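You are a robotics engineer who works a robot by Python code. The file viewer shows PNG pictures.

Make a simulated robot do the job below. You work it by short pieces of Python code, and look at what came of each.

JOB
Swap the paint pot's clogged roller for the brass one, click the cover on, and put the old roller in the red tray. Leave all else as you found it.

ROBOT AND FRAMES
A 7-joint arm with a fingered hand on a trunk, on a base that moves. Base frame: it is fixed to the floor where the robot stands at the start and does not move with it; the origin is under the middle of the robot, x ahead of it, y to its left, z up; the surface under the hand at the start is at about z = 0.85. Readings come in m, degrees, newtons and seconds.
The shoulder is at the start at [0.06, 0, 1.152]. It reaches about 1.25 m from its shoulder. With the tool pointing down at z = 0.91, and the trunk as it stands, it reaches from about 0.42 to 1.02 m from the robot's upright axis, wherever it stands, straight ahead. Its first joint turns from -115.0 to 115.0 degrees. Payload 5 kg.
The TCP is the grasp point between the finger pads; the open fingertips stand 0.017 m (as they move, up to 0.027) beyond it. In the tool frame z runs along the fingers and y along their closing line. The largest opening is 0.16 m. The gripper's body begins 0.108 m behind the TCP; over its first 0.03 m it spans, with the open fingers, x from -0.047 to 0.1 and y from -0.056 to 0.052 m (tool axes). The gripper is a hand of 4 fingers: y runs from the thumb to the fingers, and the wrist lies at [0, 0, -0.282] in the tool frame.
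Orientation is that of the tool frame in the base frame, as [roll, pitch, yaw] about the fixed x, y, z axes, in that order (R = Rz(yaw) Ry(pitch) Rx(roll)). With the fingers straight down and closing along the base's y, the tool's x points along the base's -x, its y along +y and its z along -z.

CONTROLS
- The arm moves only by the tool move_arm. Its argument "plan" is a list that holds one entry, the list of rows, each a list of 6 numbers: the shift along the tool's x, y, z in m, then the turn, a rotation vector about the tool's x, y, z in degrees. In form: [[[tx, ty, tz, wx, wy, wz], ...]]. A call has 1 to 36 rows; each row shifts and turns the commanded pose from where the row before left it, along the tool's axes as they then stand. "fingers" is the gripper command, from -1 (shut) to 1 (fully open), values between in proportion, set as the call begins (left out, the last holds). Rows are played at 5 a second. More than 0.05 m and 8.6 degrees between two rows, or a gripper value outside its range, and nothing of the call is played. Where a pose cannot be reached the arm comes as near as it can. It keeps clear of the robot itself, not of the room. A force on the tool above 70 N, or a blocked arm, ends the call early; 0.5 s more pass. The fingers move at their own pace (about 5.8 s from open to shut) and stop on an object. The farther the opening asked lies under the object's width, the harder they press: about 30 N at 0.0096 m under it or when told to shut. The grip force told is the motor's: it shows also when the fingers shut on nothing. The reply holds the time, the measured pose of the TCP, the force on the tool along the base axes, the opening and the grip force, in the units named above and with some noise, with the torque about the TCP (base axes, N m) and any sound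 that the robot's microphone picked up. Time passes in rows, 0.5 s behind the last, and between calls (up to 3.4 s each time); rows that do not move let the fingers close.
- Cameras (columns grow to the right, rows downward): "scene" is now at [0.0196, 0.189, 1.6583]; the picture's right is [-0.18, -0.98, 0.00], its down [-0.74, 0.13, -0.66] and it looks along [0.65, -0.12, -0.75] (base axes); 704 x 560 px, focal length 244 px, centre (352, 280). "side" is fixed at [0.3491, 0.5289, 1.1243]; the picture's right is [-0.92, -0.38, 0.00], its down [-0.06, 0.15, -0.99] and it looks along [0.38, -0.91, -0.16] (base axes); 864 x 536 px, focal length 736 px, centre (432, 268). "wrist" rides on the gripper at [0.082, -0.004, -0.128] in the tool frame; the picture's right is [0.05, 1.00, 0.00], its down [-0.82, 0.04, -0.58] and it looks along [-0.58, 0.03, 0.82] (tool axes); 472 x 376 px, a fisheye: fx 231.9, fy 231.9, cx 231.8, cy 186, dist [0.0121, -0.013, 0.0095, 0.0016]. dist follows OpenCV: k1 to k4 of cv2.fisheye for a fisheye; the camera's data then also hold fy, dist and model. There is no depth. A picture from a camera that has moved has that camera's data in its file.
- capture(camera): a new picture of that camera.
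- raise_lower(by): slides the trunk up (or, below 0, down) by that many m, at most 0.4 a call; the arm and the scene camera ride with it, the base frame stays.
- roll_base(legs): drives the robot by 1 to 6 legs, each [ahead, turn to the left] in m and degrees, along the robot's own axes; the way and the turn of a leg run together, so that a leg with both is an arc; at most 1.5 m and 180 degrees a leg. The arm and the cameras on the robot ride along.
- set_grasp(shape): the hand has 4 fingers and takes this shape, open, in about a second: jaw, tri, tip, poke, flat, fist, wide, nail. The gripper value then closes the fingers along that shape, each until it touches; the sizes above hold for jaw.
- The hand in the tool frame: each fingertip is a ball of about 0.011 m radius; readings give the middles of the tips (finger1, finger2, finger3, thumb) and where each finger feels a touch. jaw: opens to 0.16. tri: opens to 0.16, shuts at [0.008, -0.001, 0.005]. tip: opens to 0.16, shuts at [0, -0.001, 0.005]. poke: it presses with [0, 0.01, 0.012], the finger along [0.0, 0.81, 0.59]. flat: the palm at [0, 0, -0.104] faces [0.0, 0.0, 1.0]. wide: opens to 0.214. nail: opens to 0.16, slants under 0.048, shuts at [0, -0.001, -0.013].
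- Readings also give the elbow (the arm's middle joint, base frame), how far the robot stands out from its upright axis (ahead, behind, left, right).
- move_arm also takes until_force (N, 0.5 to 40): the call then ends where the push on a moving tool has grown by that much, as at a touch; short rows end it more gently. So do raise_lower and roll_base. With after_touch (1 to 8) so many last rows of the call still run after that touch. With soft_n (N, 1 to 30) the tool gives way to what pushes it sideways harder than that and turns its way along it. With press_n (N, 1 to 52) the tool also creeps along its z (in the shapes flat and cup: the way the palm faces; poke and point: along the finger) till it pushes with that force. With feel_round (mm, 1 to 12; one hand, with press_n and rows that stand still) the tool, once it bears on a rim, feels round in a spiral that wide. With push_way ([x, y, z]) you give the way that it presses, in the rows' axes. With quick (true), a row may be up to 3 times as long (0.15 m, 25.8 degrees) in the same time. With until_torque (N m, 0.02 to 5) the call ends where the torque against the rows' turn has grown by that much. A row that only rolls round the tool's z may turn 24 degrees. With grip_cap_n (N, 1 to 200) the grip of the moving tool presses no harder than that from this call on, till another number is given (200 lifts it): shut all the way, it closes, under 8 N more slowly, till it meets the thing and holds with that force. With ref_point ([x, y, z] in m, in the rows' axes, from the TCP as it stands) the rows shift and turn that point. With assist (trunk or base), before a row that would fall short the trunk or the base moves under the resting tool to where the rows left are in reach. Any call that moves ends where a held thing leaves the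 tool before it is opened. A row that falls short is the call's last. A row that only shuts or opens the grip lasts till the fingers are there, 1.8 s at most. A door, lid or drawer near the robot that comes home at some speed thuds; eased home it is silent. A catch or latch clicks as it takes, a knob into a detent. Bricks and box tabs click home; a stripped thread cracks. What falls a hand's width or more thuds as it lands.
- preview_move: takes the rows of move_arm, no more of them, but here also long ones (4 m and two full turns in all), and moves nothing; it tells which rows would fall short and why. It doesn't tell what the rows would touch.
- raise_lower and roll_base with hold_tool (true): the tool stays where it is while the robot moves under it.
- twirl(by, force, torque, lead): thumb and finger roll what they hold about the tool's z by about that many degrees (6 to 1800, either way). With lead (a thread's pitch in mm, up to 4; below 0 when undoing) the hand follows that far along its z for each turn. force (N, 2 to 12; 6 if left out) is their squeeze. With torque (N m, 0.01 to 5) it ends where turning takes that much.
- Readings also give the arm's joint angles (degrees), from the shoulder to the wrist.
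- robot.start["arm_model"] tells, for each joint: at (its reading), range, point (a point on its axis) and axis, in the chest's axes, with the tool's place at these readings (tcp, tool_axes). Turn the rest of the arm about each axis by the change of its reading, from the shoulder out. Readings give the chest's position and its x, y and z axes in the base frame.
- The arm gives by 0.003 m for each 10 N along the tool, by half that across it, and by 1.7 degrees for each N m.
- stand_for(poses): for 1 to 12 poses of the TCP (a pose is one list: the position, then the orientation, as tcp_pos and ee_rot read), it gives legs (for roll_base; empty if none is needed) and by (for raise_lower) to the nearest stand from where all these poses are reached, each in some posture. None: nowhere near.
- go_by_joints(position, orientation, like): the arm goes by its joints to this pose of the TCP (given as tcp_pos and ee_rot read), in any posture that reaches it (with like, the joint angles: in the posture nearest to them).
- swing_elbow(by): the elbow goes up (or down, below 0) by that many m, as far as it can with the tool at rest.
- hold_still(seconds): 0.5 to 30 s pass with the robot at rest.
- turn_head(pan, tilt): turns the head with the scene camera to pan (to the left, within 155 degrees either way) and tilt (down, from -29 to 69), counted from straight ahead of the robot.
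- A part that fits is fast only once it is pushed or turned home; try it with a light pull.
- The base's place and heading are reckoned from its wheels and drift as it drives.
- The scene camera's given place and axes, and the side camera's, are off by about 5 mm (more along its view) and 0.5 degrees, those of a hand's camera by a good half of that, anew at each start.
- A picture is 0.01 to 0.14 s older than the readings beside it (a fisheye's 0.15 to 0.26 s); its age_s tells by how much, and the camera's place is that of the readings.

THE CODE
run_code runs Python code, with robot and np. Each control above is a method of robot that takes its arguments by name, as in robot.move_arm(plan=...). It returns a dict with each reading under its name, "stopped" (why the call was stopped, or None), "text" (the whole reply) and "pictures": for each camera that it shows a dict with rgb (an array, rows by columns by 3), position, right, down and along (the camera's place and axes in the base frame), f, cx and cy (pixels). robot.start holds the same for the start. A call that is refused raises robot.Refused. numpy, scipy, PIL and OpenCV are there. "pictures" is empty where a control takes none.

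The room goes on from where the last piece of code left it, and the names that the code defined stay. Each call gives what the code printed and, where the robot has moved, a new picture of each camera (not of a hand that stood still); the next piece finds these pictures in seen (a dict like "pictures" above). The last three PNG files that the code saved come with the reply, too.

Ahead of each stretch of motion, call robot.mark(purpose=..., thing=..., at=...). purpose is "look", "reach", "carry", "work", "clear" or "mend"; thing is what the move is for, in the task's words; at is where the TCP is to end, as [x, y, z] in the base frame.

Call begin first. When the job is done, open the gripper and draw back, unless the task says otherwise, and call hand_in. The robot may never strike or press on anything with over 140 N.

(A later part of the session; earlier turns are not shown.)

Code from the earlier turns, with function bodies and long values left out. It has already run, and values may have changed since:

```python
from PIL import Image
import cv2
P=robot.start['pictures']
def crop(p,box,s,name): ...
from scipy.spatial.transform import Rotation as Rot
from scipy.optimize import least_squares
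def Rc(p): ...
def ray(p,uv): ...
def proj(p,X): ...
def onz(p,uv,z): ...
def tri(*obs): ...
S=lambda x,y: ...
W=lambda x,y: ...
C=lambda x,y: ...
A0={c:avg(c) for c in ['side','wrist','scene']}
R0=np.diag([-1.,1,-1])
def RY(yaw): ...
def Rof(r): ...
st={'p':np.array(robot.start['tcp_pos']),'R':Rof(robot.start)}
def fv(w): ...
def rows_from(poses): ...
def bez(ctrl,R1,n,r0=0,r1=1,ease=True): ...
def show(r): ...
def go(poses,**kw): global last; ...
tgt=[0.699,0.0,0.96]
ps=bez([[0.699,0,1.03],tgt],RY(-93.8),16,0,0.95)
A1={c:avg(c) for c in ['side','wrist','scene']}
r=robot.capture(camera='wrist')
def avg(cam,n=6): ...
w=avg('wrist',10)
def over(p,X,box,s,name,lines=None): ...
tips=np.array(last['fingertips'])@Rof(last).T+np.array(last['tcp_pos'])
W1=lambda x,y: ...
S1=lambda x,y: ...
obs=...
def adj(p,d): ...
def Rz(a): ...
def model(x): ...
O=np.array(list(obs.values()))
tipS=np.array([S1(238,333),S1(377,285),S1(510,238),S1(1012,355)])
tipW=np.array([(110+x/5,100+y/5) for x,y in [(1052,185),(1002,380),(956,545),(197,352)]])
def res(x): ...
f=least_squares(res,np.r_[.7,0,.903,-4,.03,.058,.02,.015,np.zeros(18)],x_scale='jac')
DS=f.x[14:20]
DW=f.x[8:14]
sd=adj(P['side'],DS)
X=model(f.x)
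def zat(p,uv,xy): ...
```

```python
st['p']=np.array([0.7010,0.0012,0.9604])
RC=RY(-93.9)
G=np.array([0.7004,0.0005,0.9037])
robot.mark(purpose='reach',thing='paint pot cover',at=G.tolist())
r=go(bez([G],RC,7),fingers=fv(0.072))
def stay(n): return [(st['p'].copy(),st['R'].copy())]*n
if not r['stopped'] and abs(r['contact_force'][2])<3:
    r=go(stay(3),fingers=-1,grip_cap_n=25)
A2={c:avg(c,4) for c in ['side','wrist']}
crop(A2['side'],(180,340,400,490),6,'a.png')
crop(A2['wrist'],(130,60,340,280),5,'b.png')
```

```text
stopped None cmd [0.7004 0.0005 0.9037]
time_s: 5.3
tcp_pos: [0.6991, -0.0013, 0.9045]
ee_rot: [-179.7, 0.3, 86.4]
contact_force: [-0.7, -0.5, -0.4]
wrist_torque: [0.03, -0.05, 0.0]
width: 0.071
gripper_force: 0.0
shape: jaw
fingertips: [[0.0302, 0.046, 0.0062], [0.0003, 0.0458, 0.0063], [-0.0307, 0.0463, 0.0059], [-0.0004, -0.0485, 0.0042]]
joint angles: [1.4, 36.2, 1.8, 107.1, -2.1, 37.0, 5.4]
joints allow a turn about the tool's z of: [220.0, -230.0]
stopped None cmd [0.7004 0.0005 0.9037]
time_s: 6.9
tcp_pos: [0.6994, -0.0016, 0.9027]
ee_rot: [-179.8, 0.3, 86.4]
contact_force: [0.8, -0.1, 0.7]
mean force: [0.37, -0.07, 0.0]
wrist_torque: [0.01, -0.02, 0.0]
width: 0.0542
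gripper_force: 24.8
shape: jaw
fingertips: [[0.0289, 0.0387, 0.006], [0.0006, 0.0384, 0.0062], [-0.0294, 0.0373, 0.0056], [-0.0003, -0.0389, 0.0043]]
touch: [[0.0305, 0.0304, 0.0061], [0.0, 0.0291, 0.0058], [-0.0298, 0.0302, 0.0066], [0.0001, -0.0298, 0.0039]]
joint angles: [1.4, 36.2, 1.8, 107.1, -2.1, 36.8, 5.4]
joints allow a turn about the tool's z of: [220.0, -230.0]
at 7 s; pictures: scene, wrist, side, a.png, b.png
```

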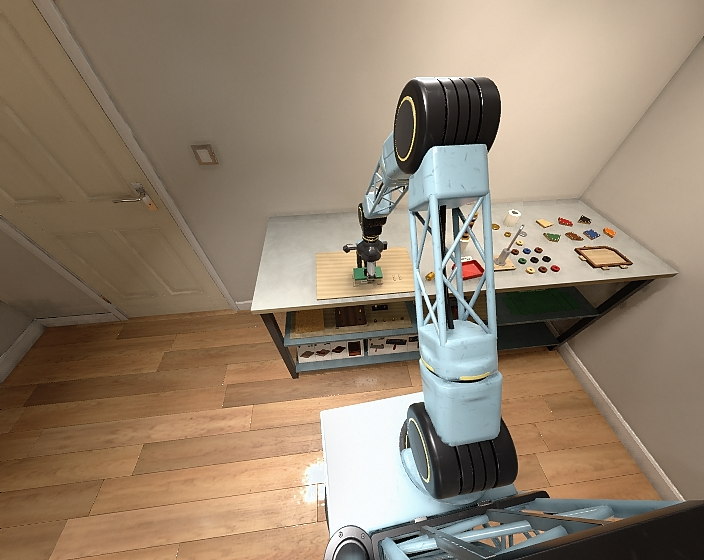

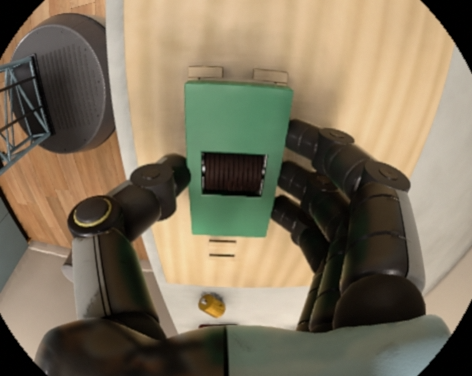

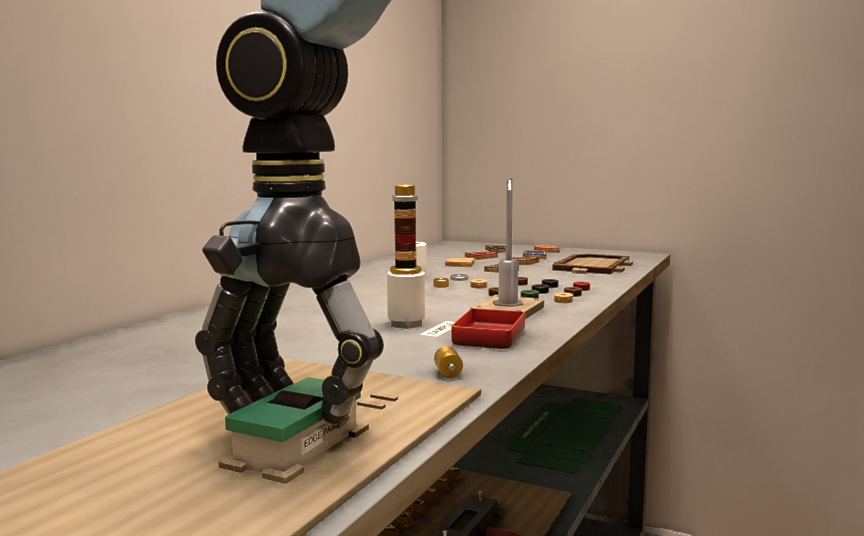

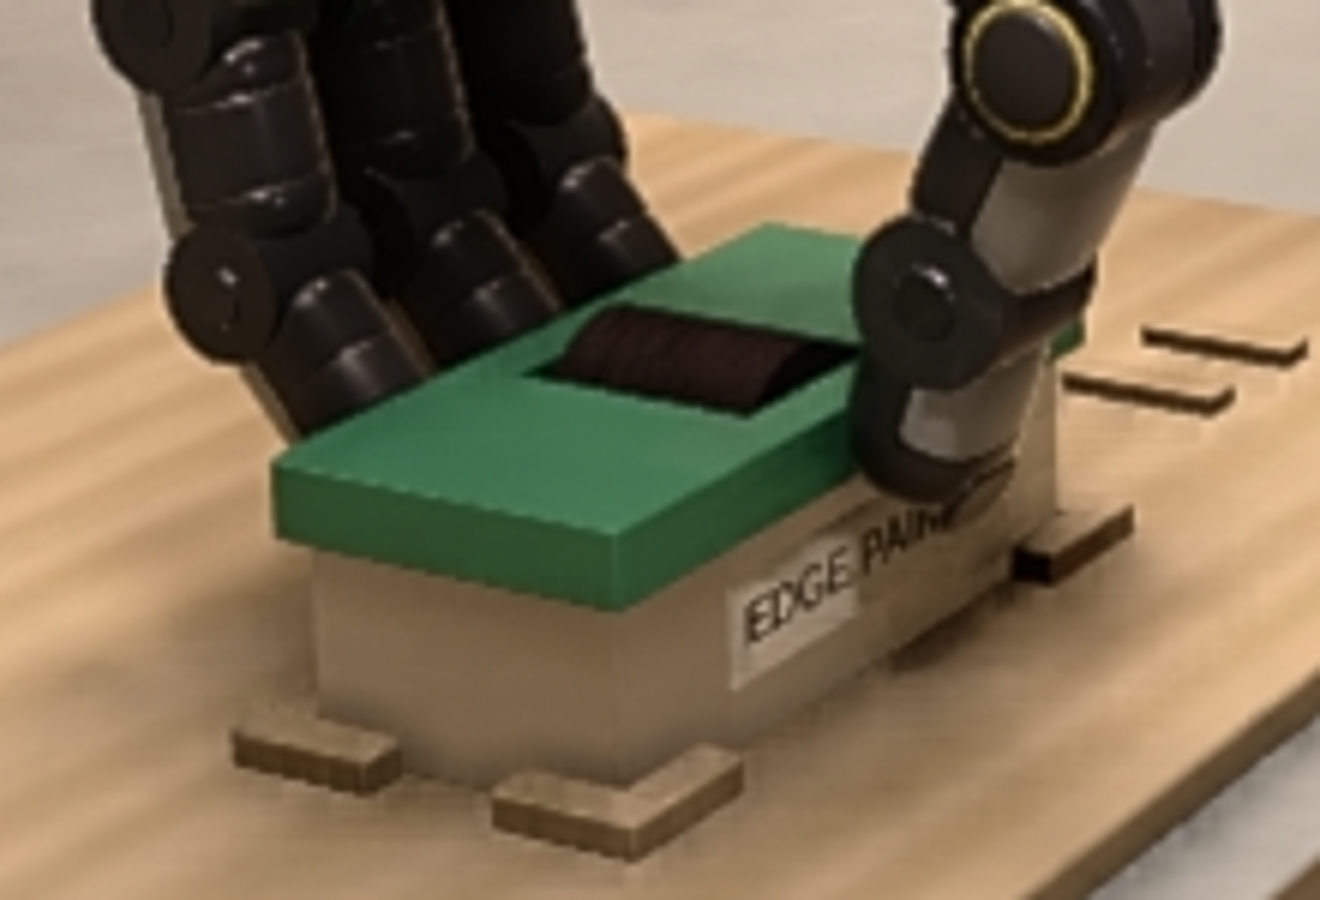

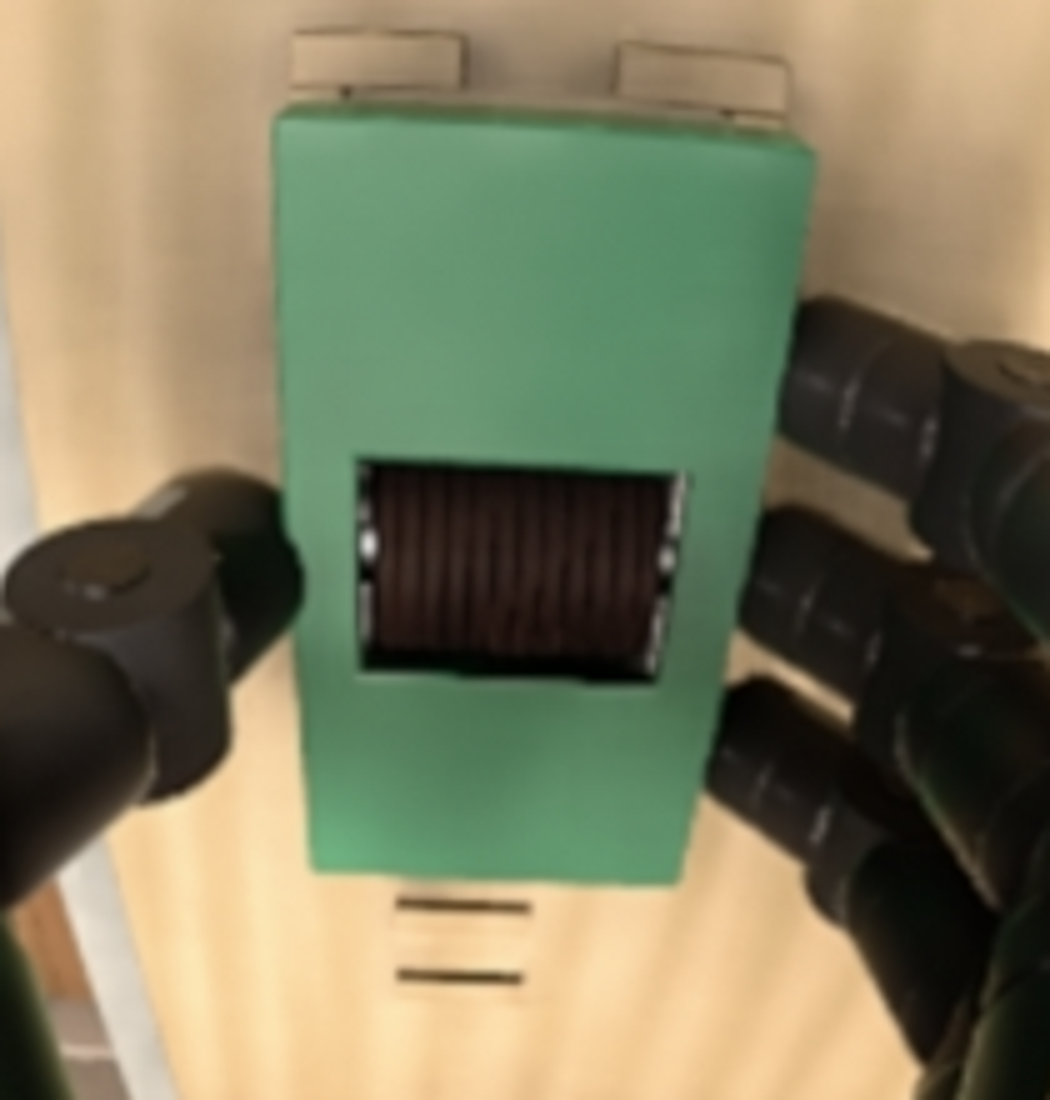

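```python
print(A2['wrist']['position'])
robot.mark(purpose='work',thing='paint pot cover',at=(G+[0,0,0.03]).tolist())
r=go([(G+[0,0,z],RC) for z in [.002,.004,.006,.009,.012,.016,.02,.025,.03]],until_force=25)
A3={c:avg(c,4) for c in ['side','wrist']}
print(A3['wrist']['position'])
crop(A3['side'],(180,320,400,490),6,'a.png')
crop(A3['wrist'],(130,60,340,280),5,'b.png')
```

```text
[0.7006 0.0812 1.0317]
stopped None cmd [0.7004 0.0005 0.9337]
time_s: 9.2
tcp_pos: [0.6992, 0.0001, 0.9322]
ee_rot: [-179.8, 0.3, 86.4]
contact_force: [-0.1, -0.3, 0.1]
wrist_torque: [-0.02, -0.02, -0.02]
width: 0.0542
gripper_force: 25.1
shape: jaw
fingertips: [[0.0299, 0.0376, 0.0059], [0.0006, 0.0384, 0.0062], [-0.0294, 0.0373, 0.0056], [-0.0003, -0.0389, 0.0043]]
touch: [[0.0295, 0.0296, 0.0057], [-0.0001, 0.0303, 0.0055], [-0.0298, 0.0296, 0.0059], [0.0001, -0.0304, 0.0048]]
joint angles: [1.4, 33.8, 1.9, 106.7, -2.0, 39.6, 5.3]
joints allow a turn about the tool's z of: [220.0, -230.0]
heard: pop
[0.7016 0.082  1.0599]
at 9 s; pictures: scene, wrist, side, a.png, b.png
```

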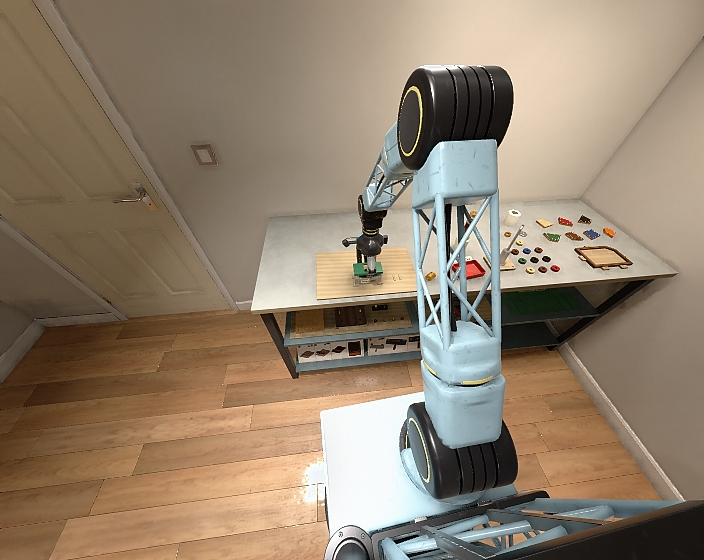

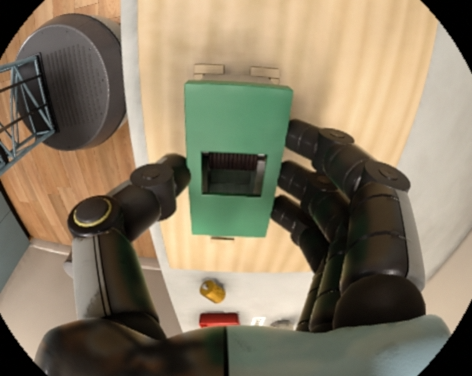

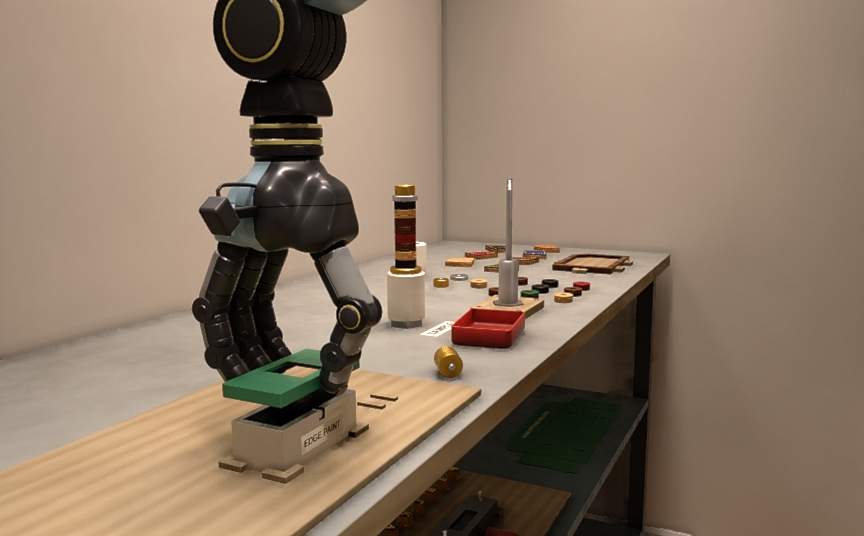

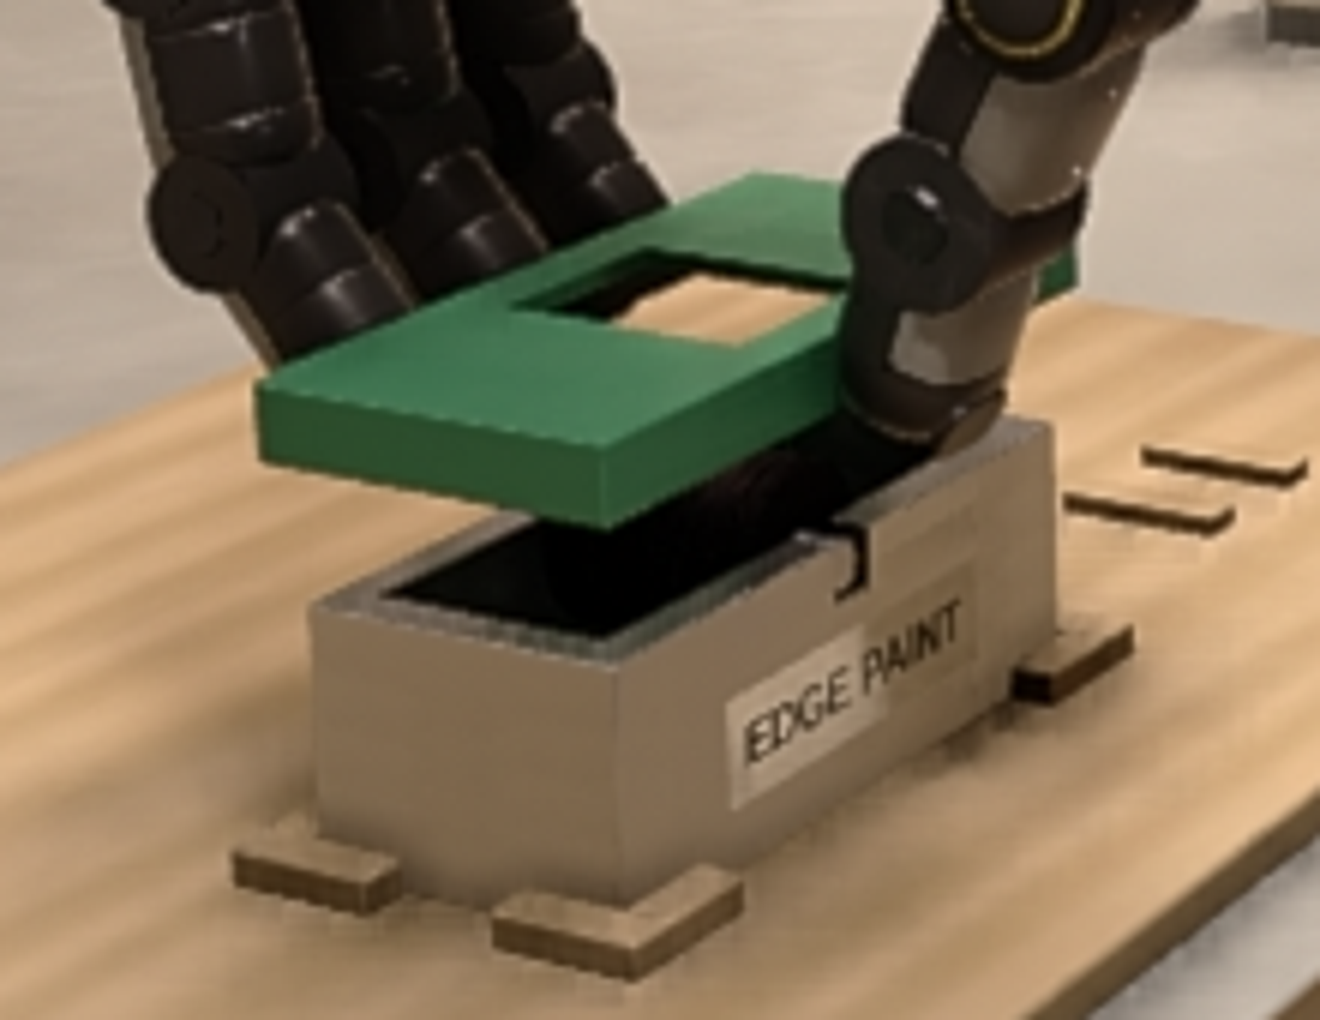

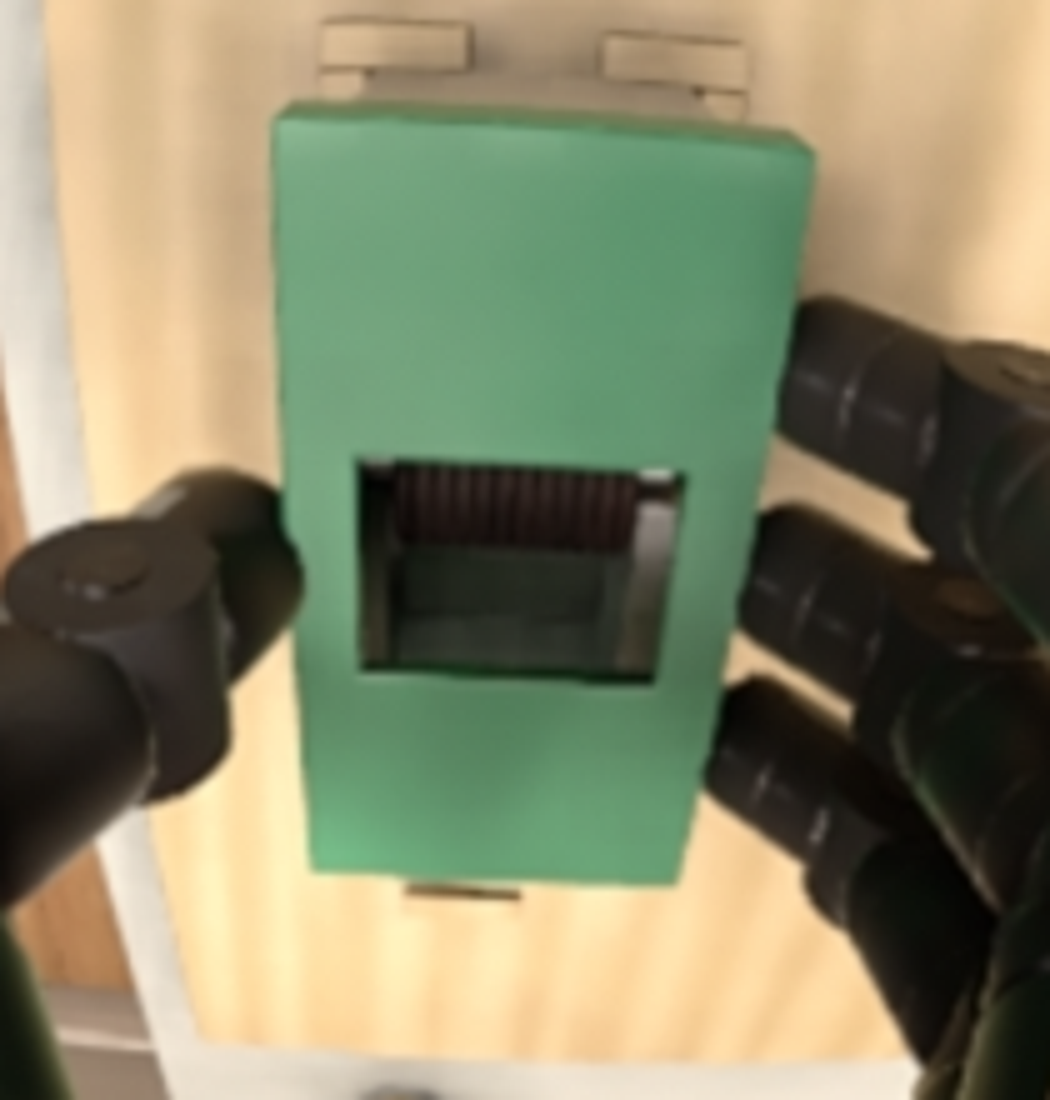

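```python
PC=np.array([0.7004,0.0005,0]);RP=Rz(-3.9)
loc=lambda X:(np.array(X)-PC)@RP
wor=lambda L:np.array(L,float)@RP.T+PC
w0=adj(P['wrist'],DW)
for uv in [(162,43),(300,55.5),(420,87)]: print(loc(onz(w0,uv,0.858)))
for uv in [(481,389),(303,536),(280,358)]: print(loc(onz(sd,uv,0.858)))
for uv in [(317,298),(316,252),(422,290)]: print(loc(onz(P['scene'],uv,0.858)))
def rect(cx,cy,a,b,z,n=12):
    c=np.array([[-a,-b],[a,-b],[a,b],[-a,b],[-a,-b]])+[cx,cy]
    return wor(np.vstack([np.c_[np.linspace(c[i],c[i+1],n),np.full(n,z)] for i in range(4)]))
L=[rect(-0.053,0.135,.03,.058,.858)]
over(w0,None,(140,10,472,230),4,'a.png',L)
over(sd,None,(100,340,500,536),3,'b.png',L)
```

```text
[-0.0835 -0.2211  0.858 ]
[-0.0884 -0.0243  0.858 ]
[-0.1046  0.2119  0.858 ]
[-0.0841 -0.2209  0.858 ]
[-0.0915  0.1188  0.858 ]
[ 0.1925 -0.221   0.858 ]
[-0.0705  0.2188  0.858 ]
[0.2131 0.2197 0.858 ]
[-0.0762 -0.224   0.858 ]
at 9 s; pictures: a.png, b.png
```

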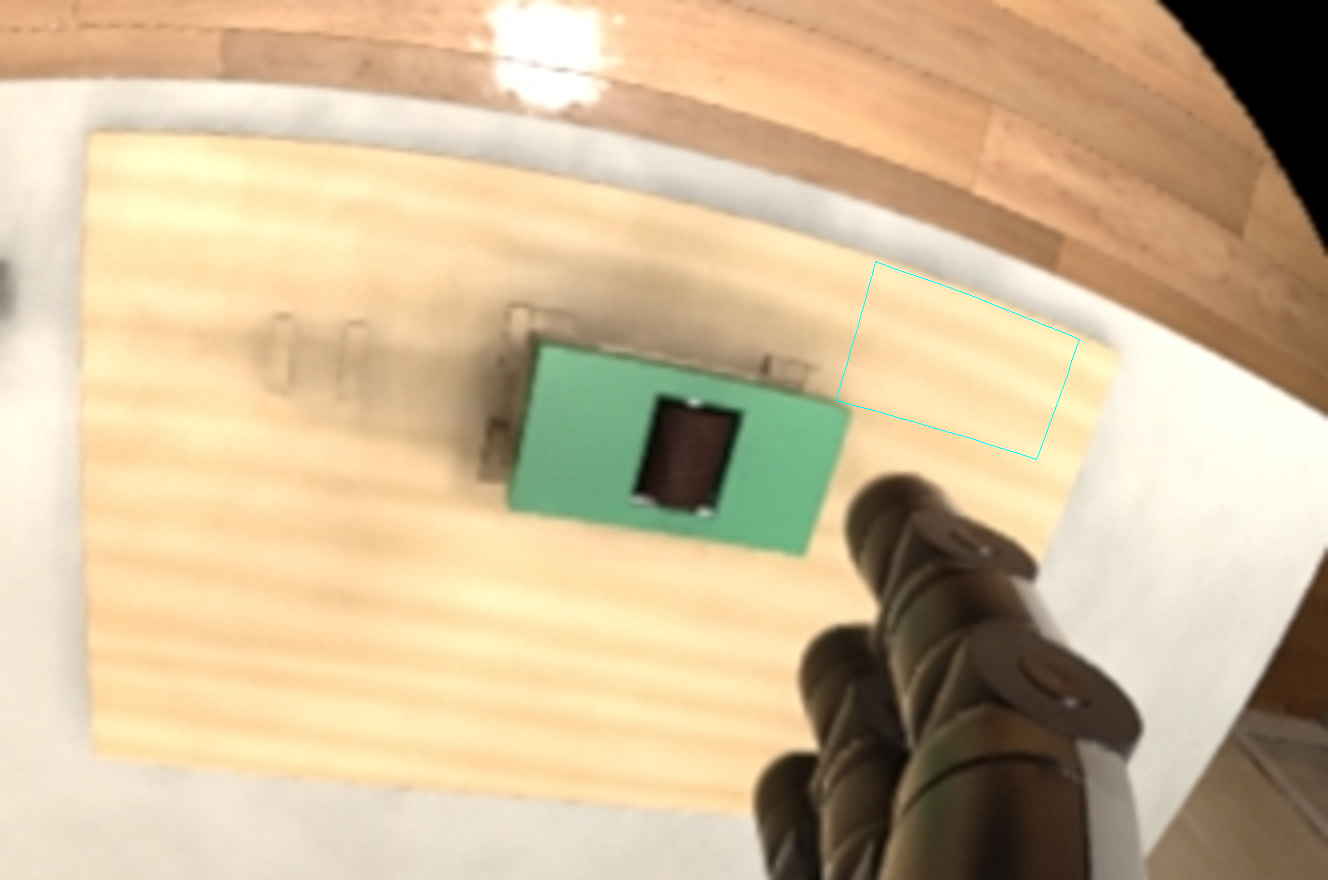

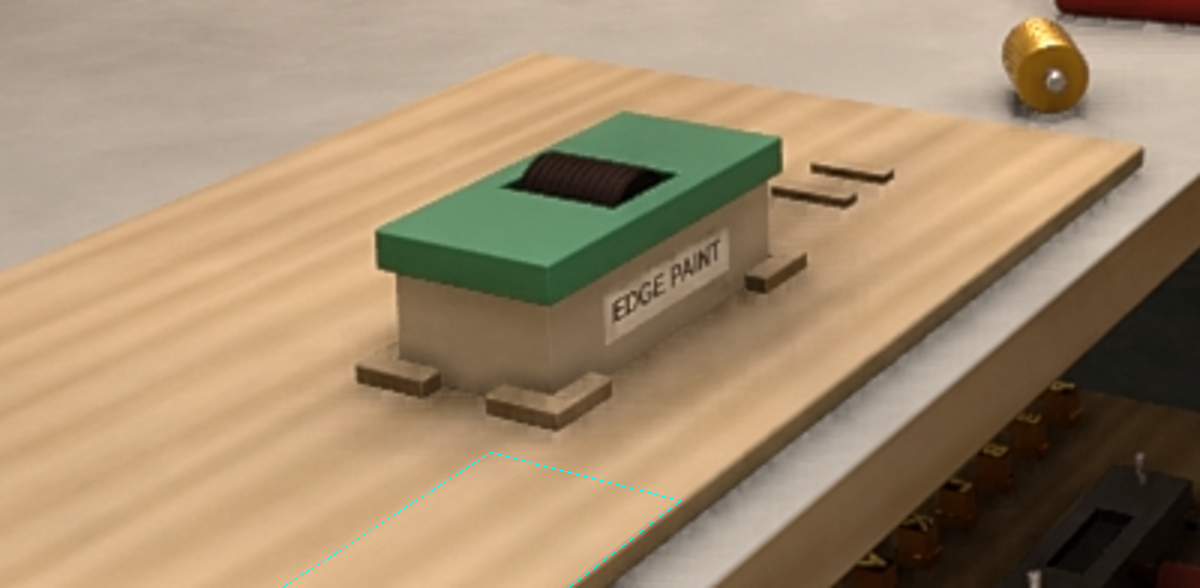

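```python
D=wor([-0.053,0.138,0.876])
robot.mark(purpose='carry',thing='paint pot cover',at=D.tolist())
ps=bez([wor([-0.01,0.05,0.955]),wor([-0.053,0.145,0.955]),wor([-0.053,0.138,0.886])],RC,12)
print(np.array([loc(p) for p,_ in ps]))
r=go(ps)
if not r['stopped']:
    r=go([(wor([-0.053,0.138,z]),RC) for z in np.arange(0.884,0.8705,-0.0015)],until_force=2)
A4={c:avg(c,4) for c in ['side','wrist']}
print(A4['wrist']['position'])
crop(A4['side'],(130,360,400,536),5,'a.png')
crop(A4['wrist'],(130,60,340,300),5,'b.png')
```

```text
[[-0.0014  0.0065  0.9363]
 [-0.0042  0.0173  0.9397]
 [-0.0085  0.0315  0.943 ]
 [-0.0141  0.0483  0.9454]
 [-0.0209  0.0668  0.9462]
 [-0.0284  0.0859  0.9445]
 [-0.0361  0.1043  0.9397]
 [-0.0433  0.1204  0.931 ]
 [-0.0488  0.1318  0.9185]
 [-0.0518  0.1372  0.9046]
 [-0.0528  0.1384  0.8931]
 [-0.053   0.138   0.886 ]]
stopped None cmd [0.6569 0.1418 0.886 ]
time_s: 12.0
tcp_pos: [0.6545, 0.1411, 0.8858]
ee_rot: [-179.7, 0.4, 86.4]
contact_force: [0.4, -0.4, 0.2]
wrist_torque: [-0.01, -0.03, 0.01]
width: 0.0542
gripper_force: 25.2
shape: jaw
fingertips: [[0.0299, 0.0376, 0.0059], [0.0006, 0.0384, 0.0062], [-0.0294, 0.0373, 0.0056], [-0.0003, -0.0389, 0.0043]]
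touch: [[0.0298, 0.0299, 0.006], [0.0007, 0.0302, 0.0057], [-0.0309, 0.0304, 0.0063], [0.0001, -0.0299, 0.0043]]
joint angles: [-11.9, 35.9, 1.9, 111.3, -2.3, 33.2, 19.1]
joints allow a turn about the tool's z of: [210.0, -240.0]
stopped stopped in row 7: the force on the tool changed by as much as was asked; the commanded pose now lies on the row's line, as far along as the tool got cmd [0.657  0.142  0.8788]
time_s: 13.9
tcp_pos: [0.657, 0.142, 0.8788]
ee_rot: [-179.8, 0.3, 86.4]
contact_force: [-0.9, -0.3, 0.7]
wrist_torque: [0.03, -0.04, -0.04]
width: 0.0542
gripper_force: 25.1
shape: jaw
fingertips: [[0.0299, 0.0376, 0.0059], [0.0006, 0.0384, 0.0062], [-0.0294, 0.0373, 0.0056], [-0.0003, -0.0389, 0.0043]]
touch: [[0.0308, 0.0309, 0.007], [0.0008, 0.0304, 0.0071], [-0.0303, 0.0297, 0.0067], [-0.0002, -0.0307, 0.0042]]
joint angles: [-11.9, 36.6, 1.9, 111.3, -2.4, 32.3, 19.1]
joints allow a turn about the tool's z of: [210.0, -240.0]
stopped in row 7: the force on the tool changed by as much as was asked; the commanded pose now lies on the row's line, as far along as the tool got
[0.6588 0.2251 1.0066]
at 14 s; pictures: scene, wrist, side, a.png, b.png
```

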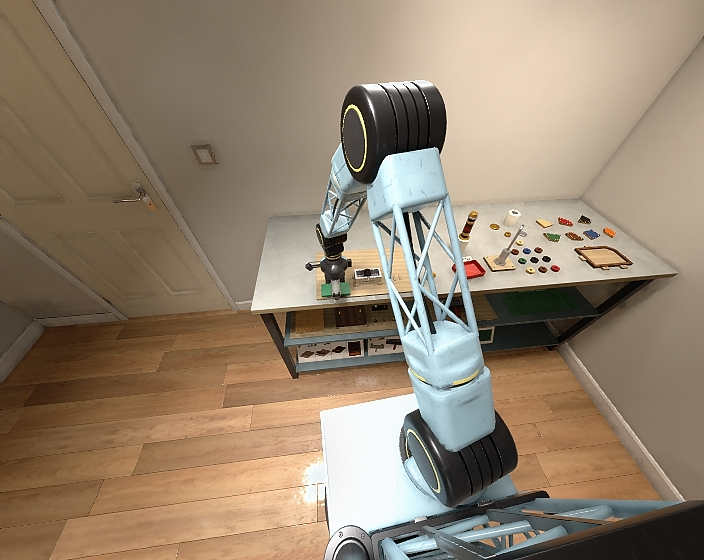

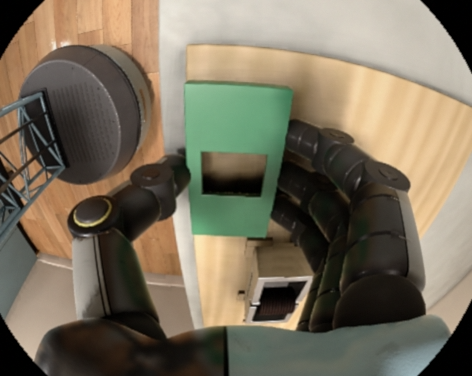

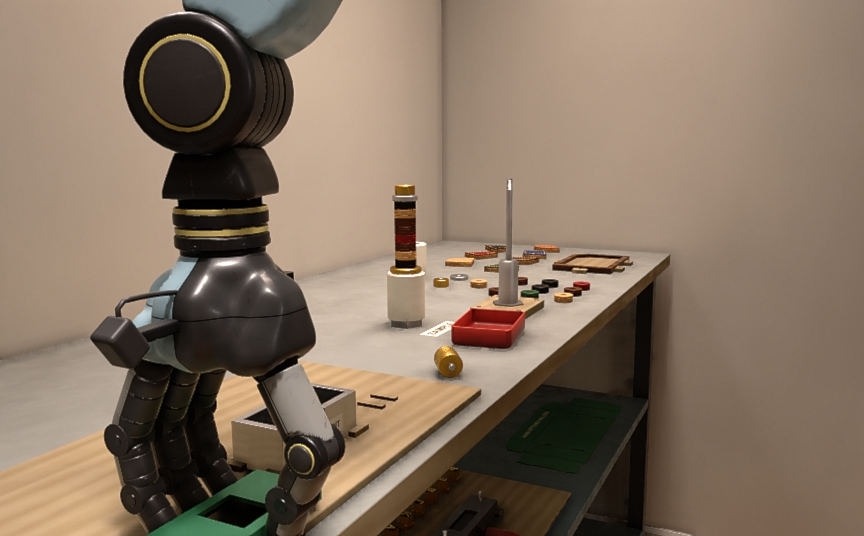

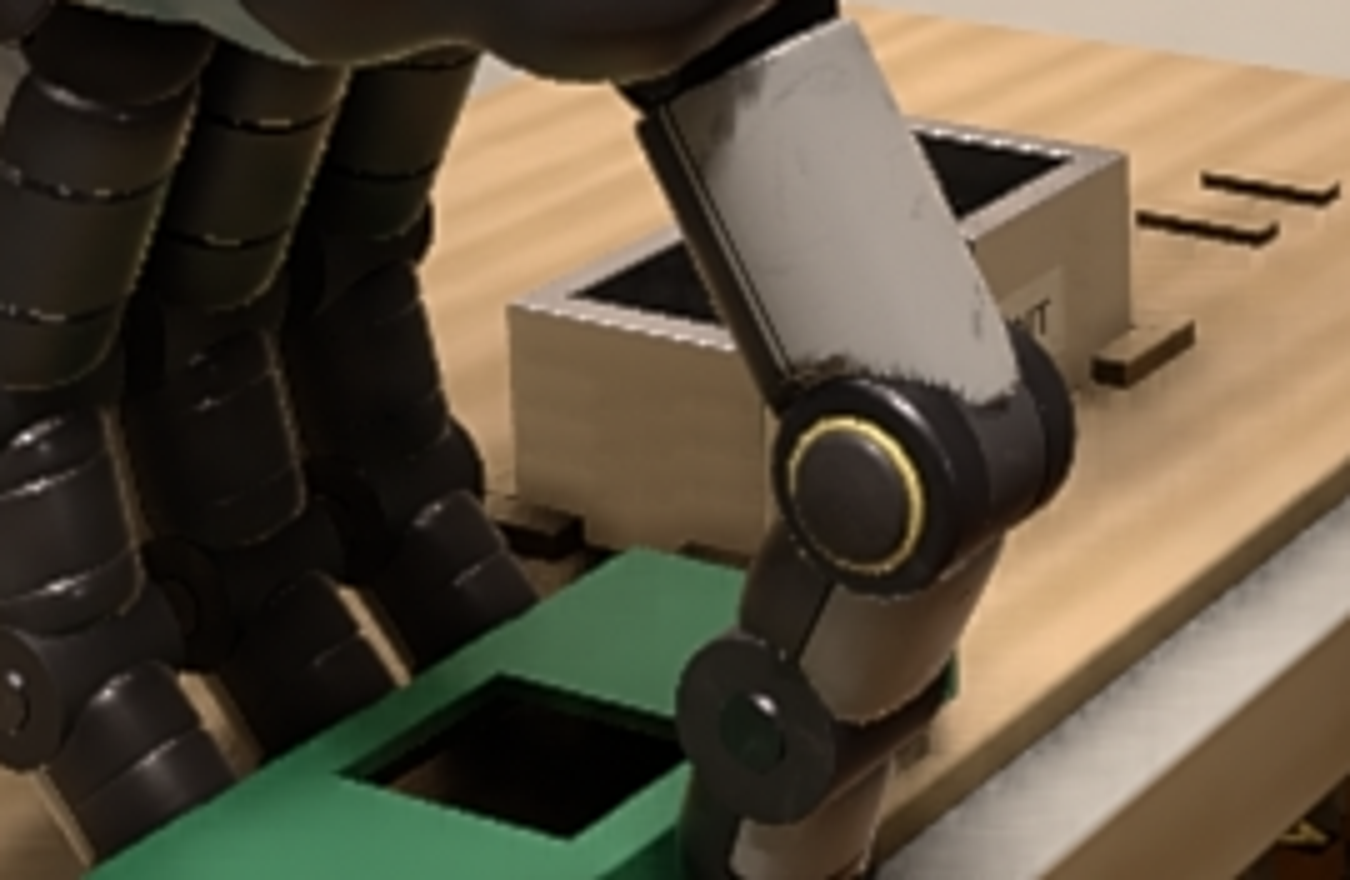

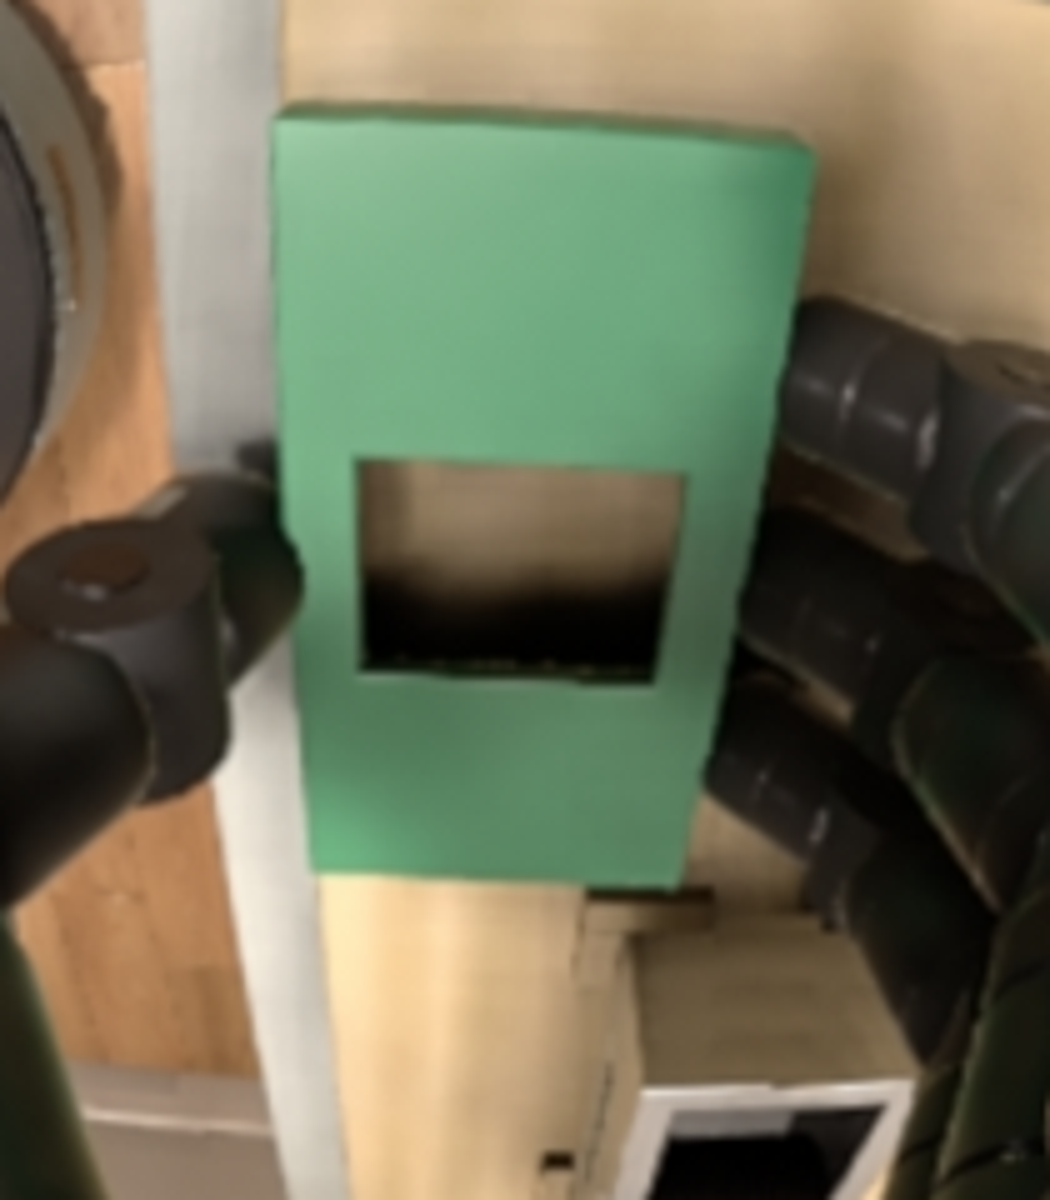

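```python
def tcp_cam(p):
    # TCP pose from the hand camera's place
    R=Rc(p)@RCT.T
    return np.array(p['position'])-R@CT,R
RCT=Rot.from_matrix([RC_.T@Rc(p_) for RC_,p_ in [(Rof(robot.start),P['wrist']),(Rot.from_euler('xyz',[-179.7,0.2,86.2],degrees=True).as_matrix(),w)]+[(Rot.from_euler('xyz',[-179.8,0.3,86.4],degrees=True).as_matrix(),a['wrist']) for a in (A2,A3,A4)]]).mean().as_matrix()
CT=np.array([0.082,-0.004,-0.128])
for a in (P['wrist'],A0['wrist'],A1['wrist'],w,A2['wrist'],A3['wrist'],A4['wrist'],seen['wrist']): print(tcp_cam(a)[0],a.get('pstd'))
st['p']=np.array([0.6569,0.1418,0.8785]);st['R']=RC
D=st['p'].copy()
robot.mark(purpose='clear',thing='paint pot cover',at=(D+[0.005,-0.012,0.075]).tolist())
r=go(stay(2),fingers=fv(0.072))
A5={c:avg(c,4) for c in ['wrist']}
r=go(bez([D+[0,0,0.05],D+[0.005,-0.012,0.075]],RC,6))
A6={c:avg(c,4) for c in ['side','wrist']}
crop(A6['side'],(130,360,400,536),5,'a.png')
crop(A6['wrist'],(130,40,340,320),4,'b.png')
crop(A5['wrist'],(130,60,340,300),5,'c.png')
```

```text
[ 0.6856 -0.1106  1.071 ] None
[ 0.6856 -0.1106  1.071 ] None
[0.7012 0.0009 0.9597] None
[0.7012 0.0009 0.9597] [0. 0. 0.]
[ 0.6991 -0.0015  0.9041] [0. 0. 0.]
[ 0.6999 -0.0007  0.9323] [0. 0. 0.]
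[0.6573 0.1425 0.8789] [0. 0. 0.]
[0.6573 0.1425 0.8789] None
stopped None cmd [0.6569 0.1418 0.8785]
time_s: 15.4
tcp_pos: [0.6558, 0.1405, 0.8784]
ee_rot: [-179.8, 0.3, 86.4]
contact_force: [0.0, 0.0, 0.1]
mean force: [-0.1, 0.0, 0.47]
wrist_torque: [0.05, 0.0, -0.04]
width: 0.0724
gripper_force: 0.1
shape: jaw
fingertips: [[0.0299, 0.0482, 0.0056], [0.0005, 0.0467, 0.0054], [-0.0303, 0.046, 0.0054], [-0.0003, -0.0489, 0.0043]]
joint angles: [-11.9, 36.6, 1.8, 111.3, -2.4, 32.3, 19.0]
joints allow a turn about the tool's z of: [210.0, -240.0]
stopped None cmd [0.6619 0.1298 0.9535]
time_s: 17.0
tcp_pos: [0.6605, 0.1304, 0.9541]
ee_rot: [-179.8, 0.3, 86.4]
contact_force: [0.5, 0.1, -0.3]
wrist_torque: [0.02, -0.02, -0.03]
width: 0.0718
gripper_force: 0.1
shape: jaw
fingertips: [[0.0295, 0.0468, 0.0068], [0.0004, 0.0459, 0.0061], [-0.0303, 0.046, 0.0054], [-0.0003, -0.0489, 0.0043]]
joint angles: [-10.6, 30.2, 2.1, 110.1, -1.9, 39.9, 17.5]
joints allow a turn about the tool's z of: [210.0, -240.0]
at 17 s; pictures: scene, wrist, side, a.png, b.png, c.png
```

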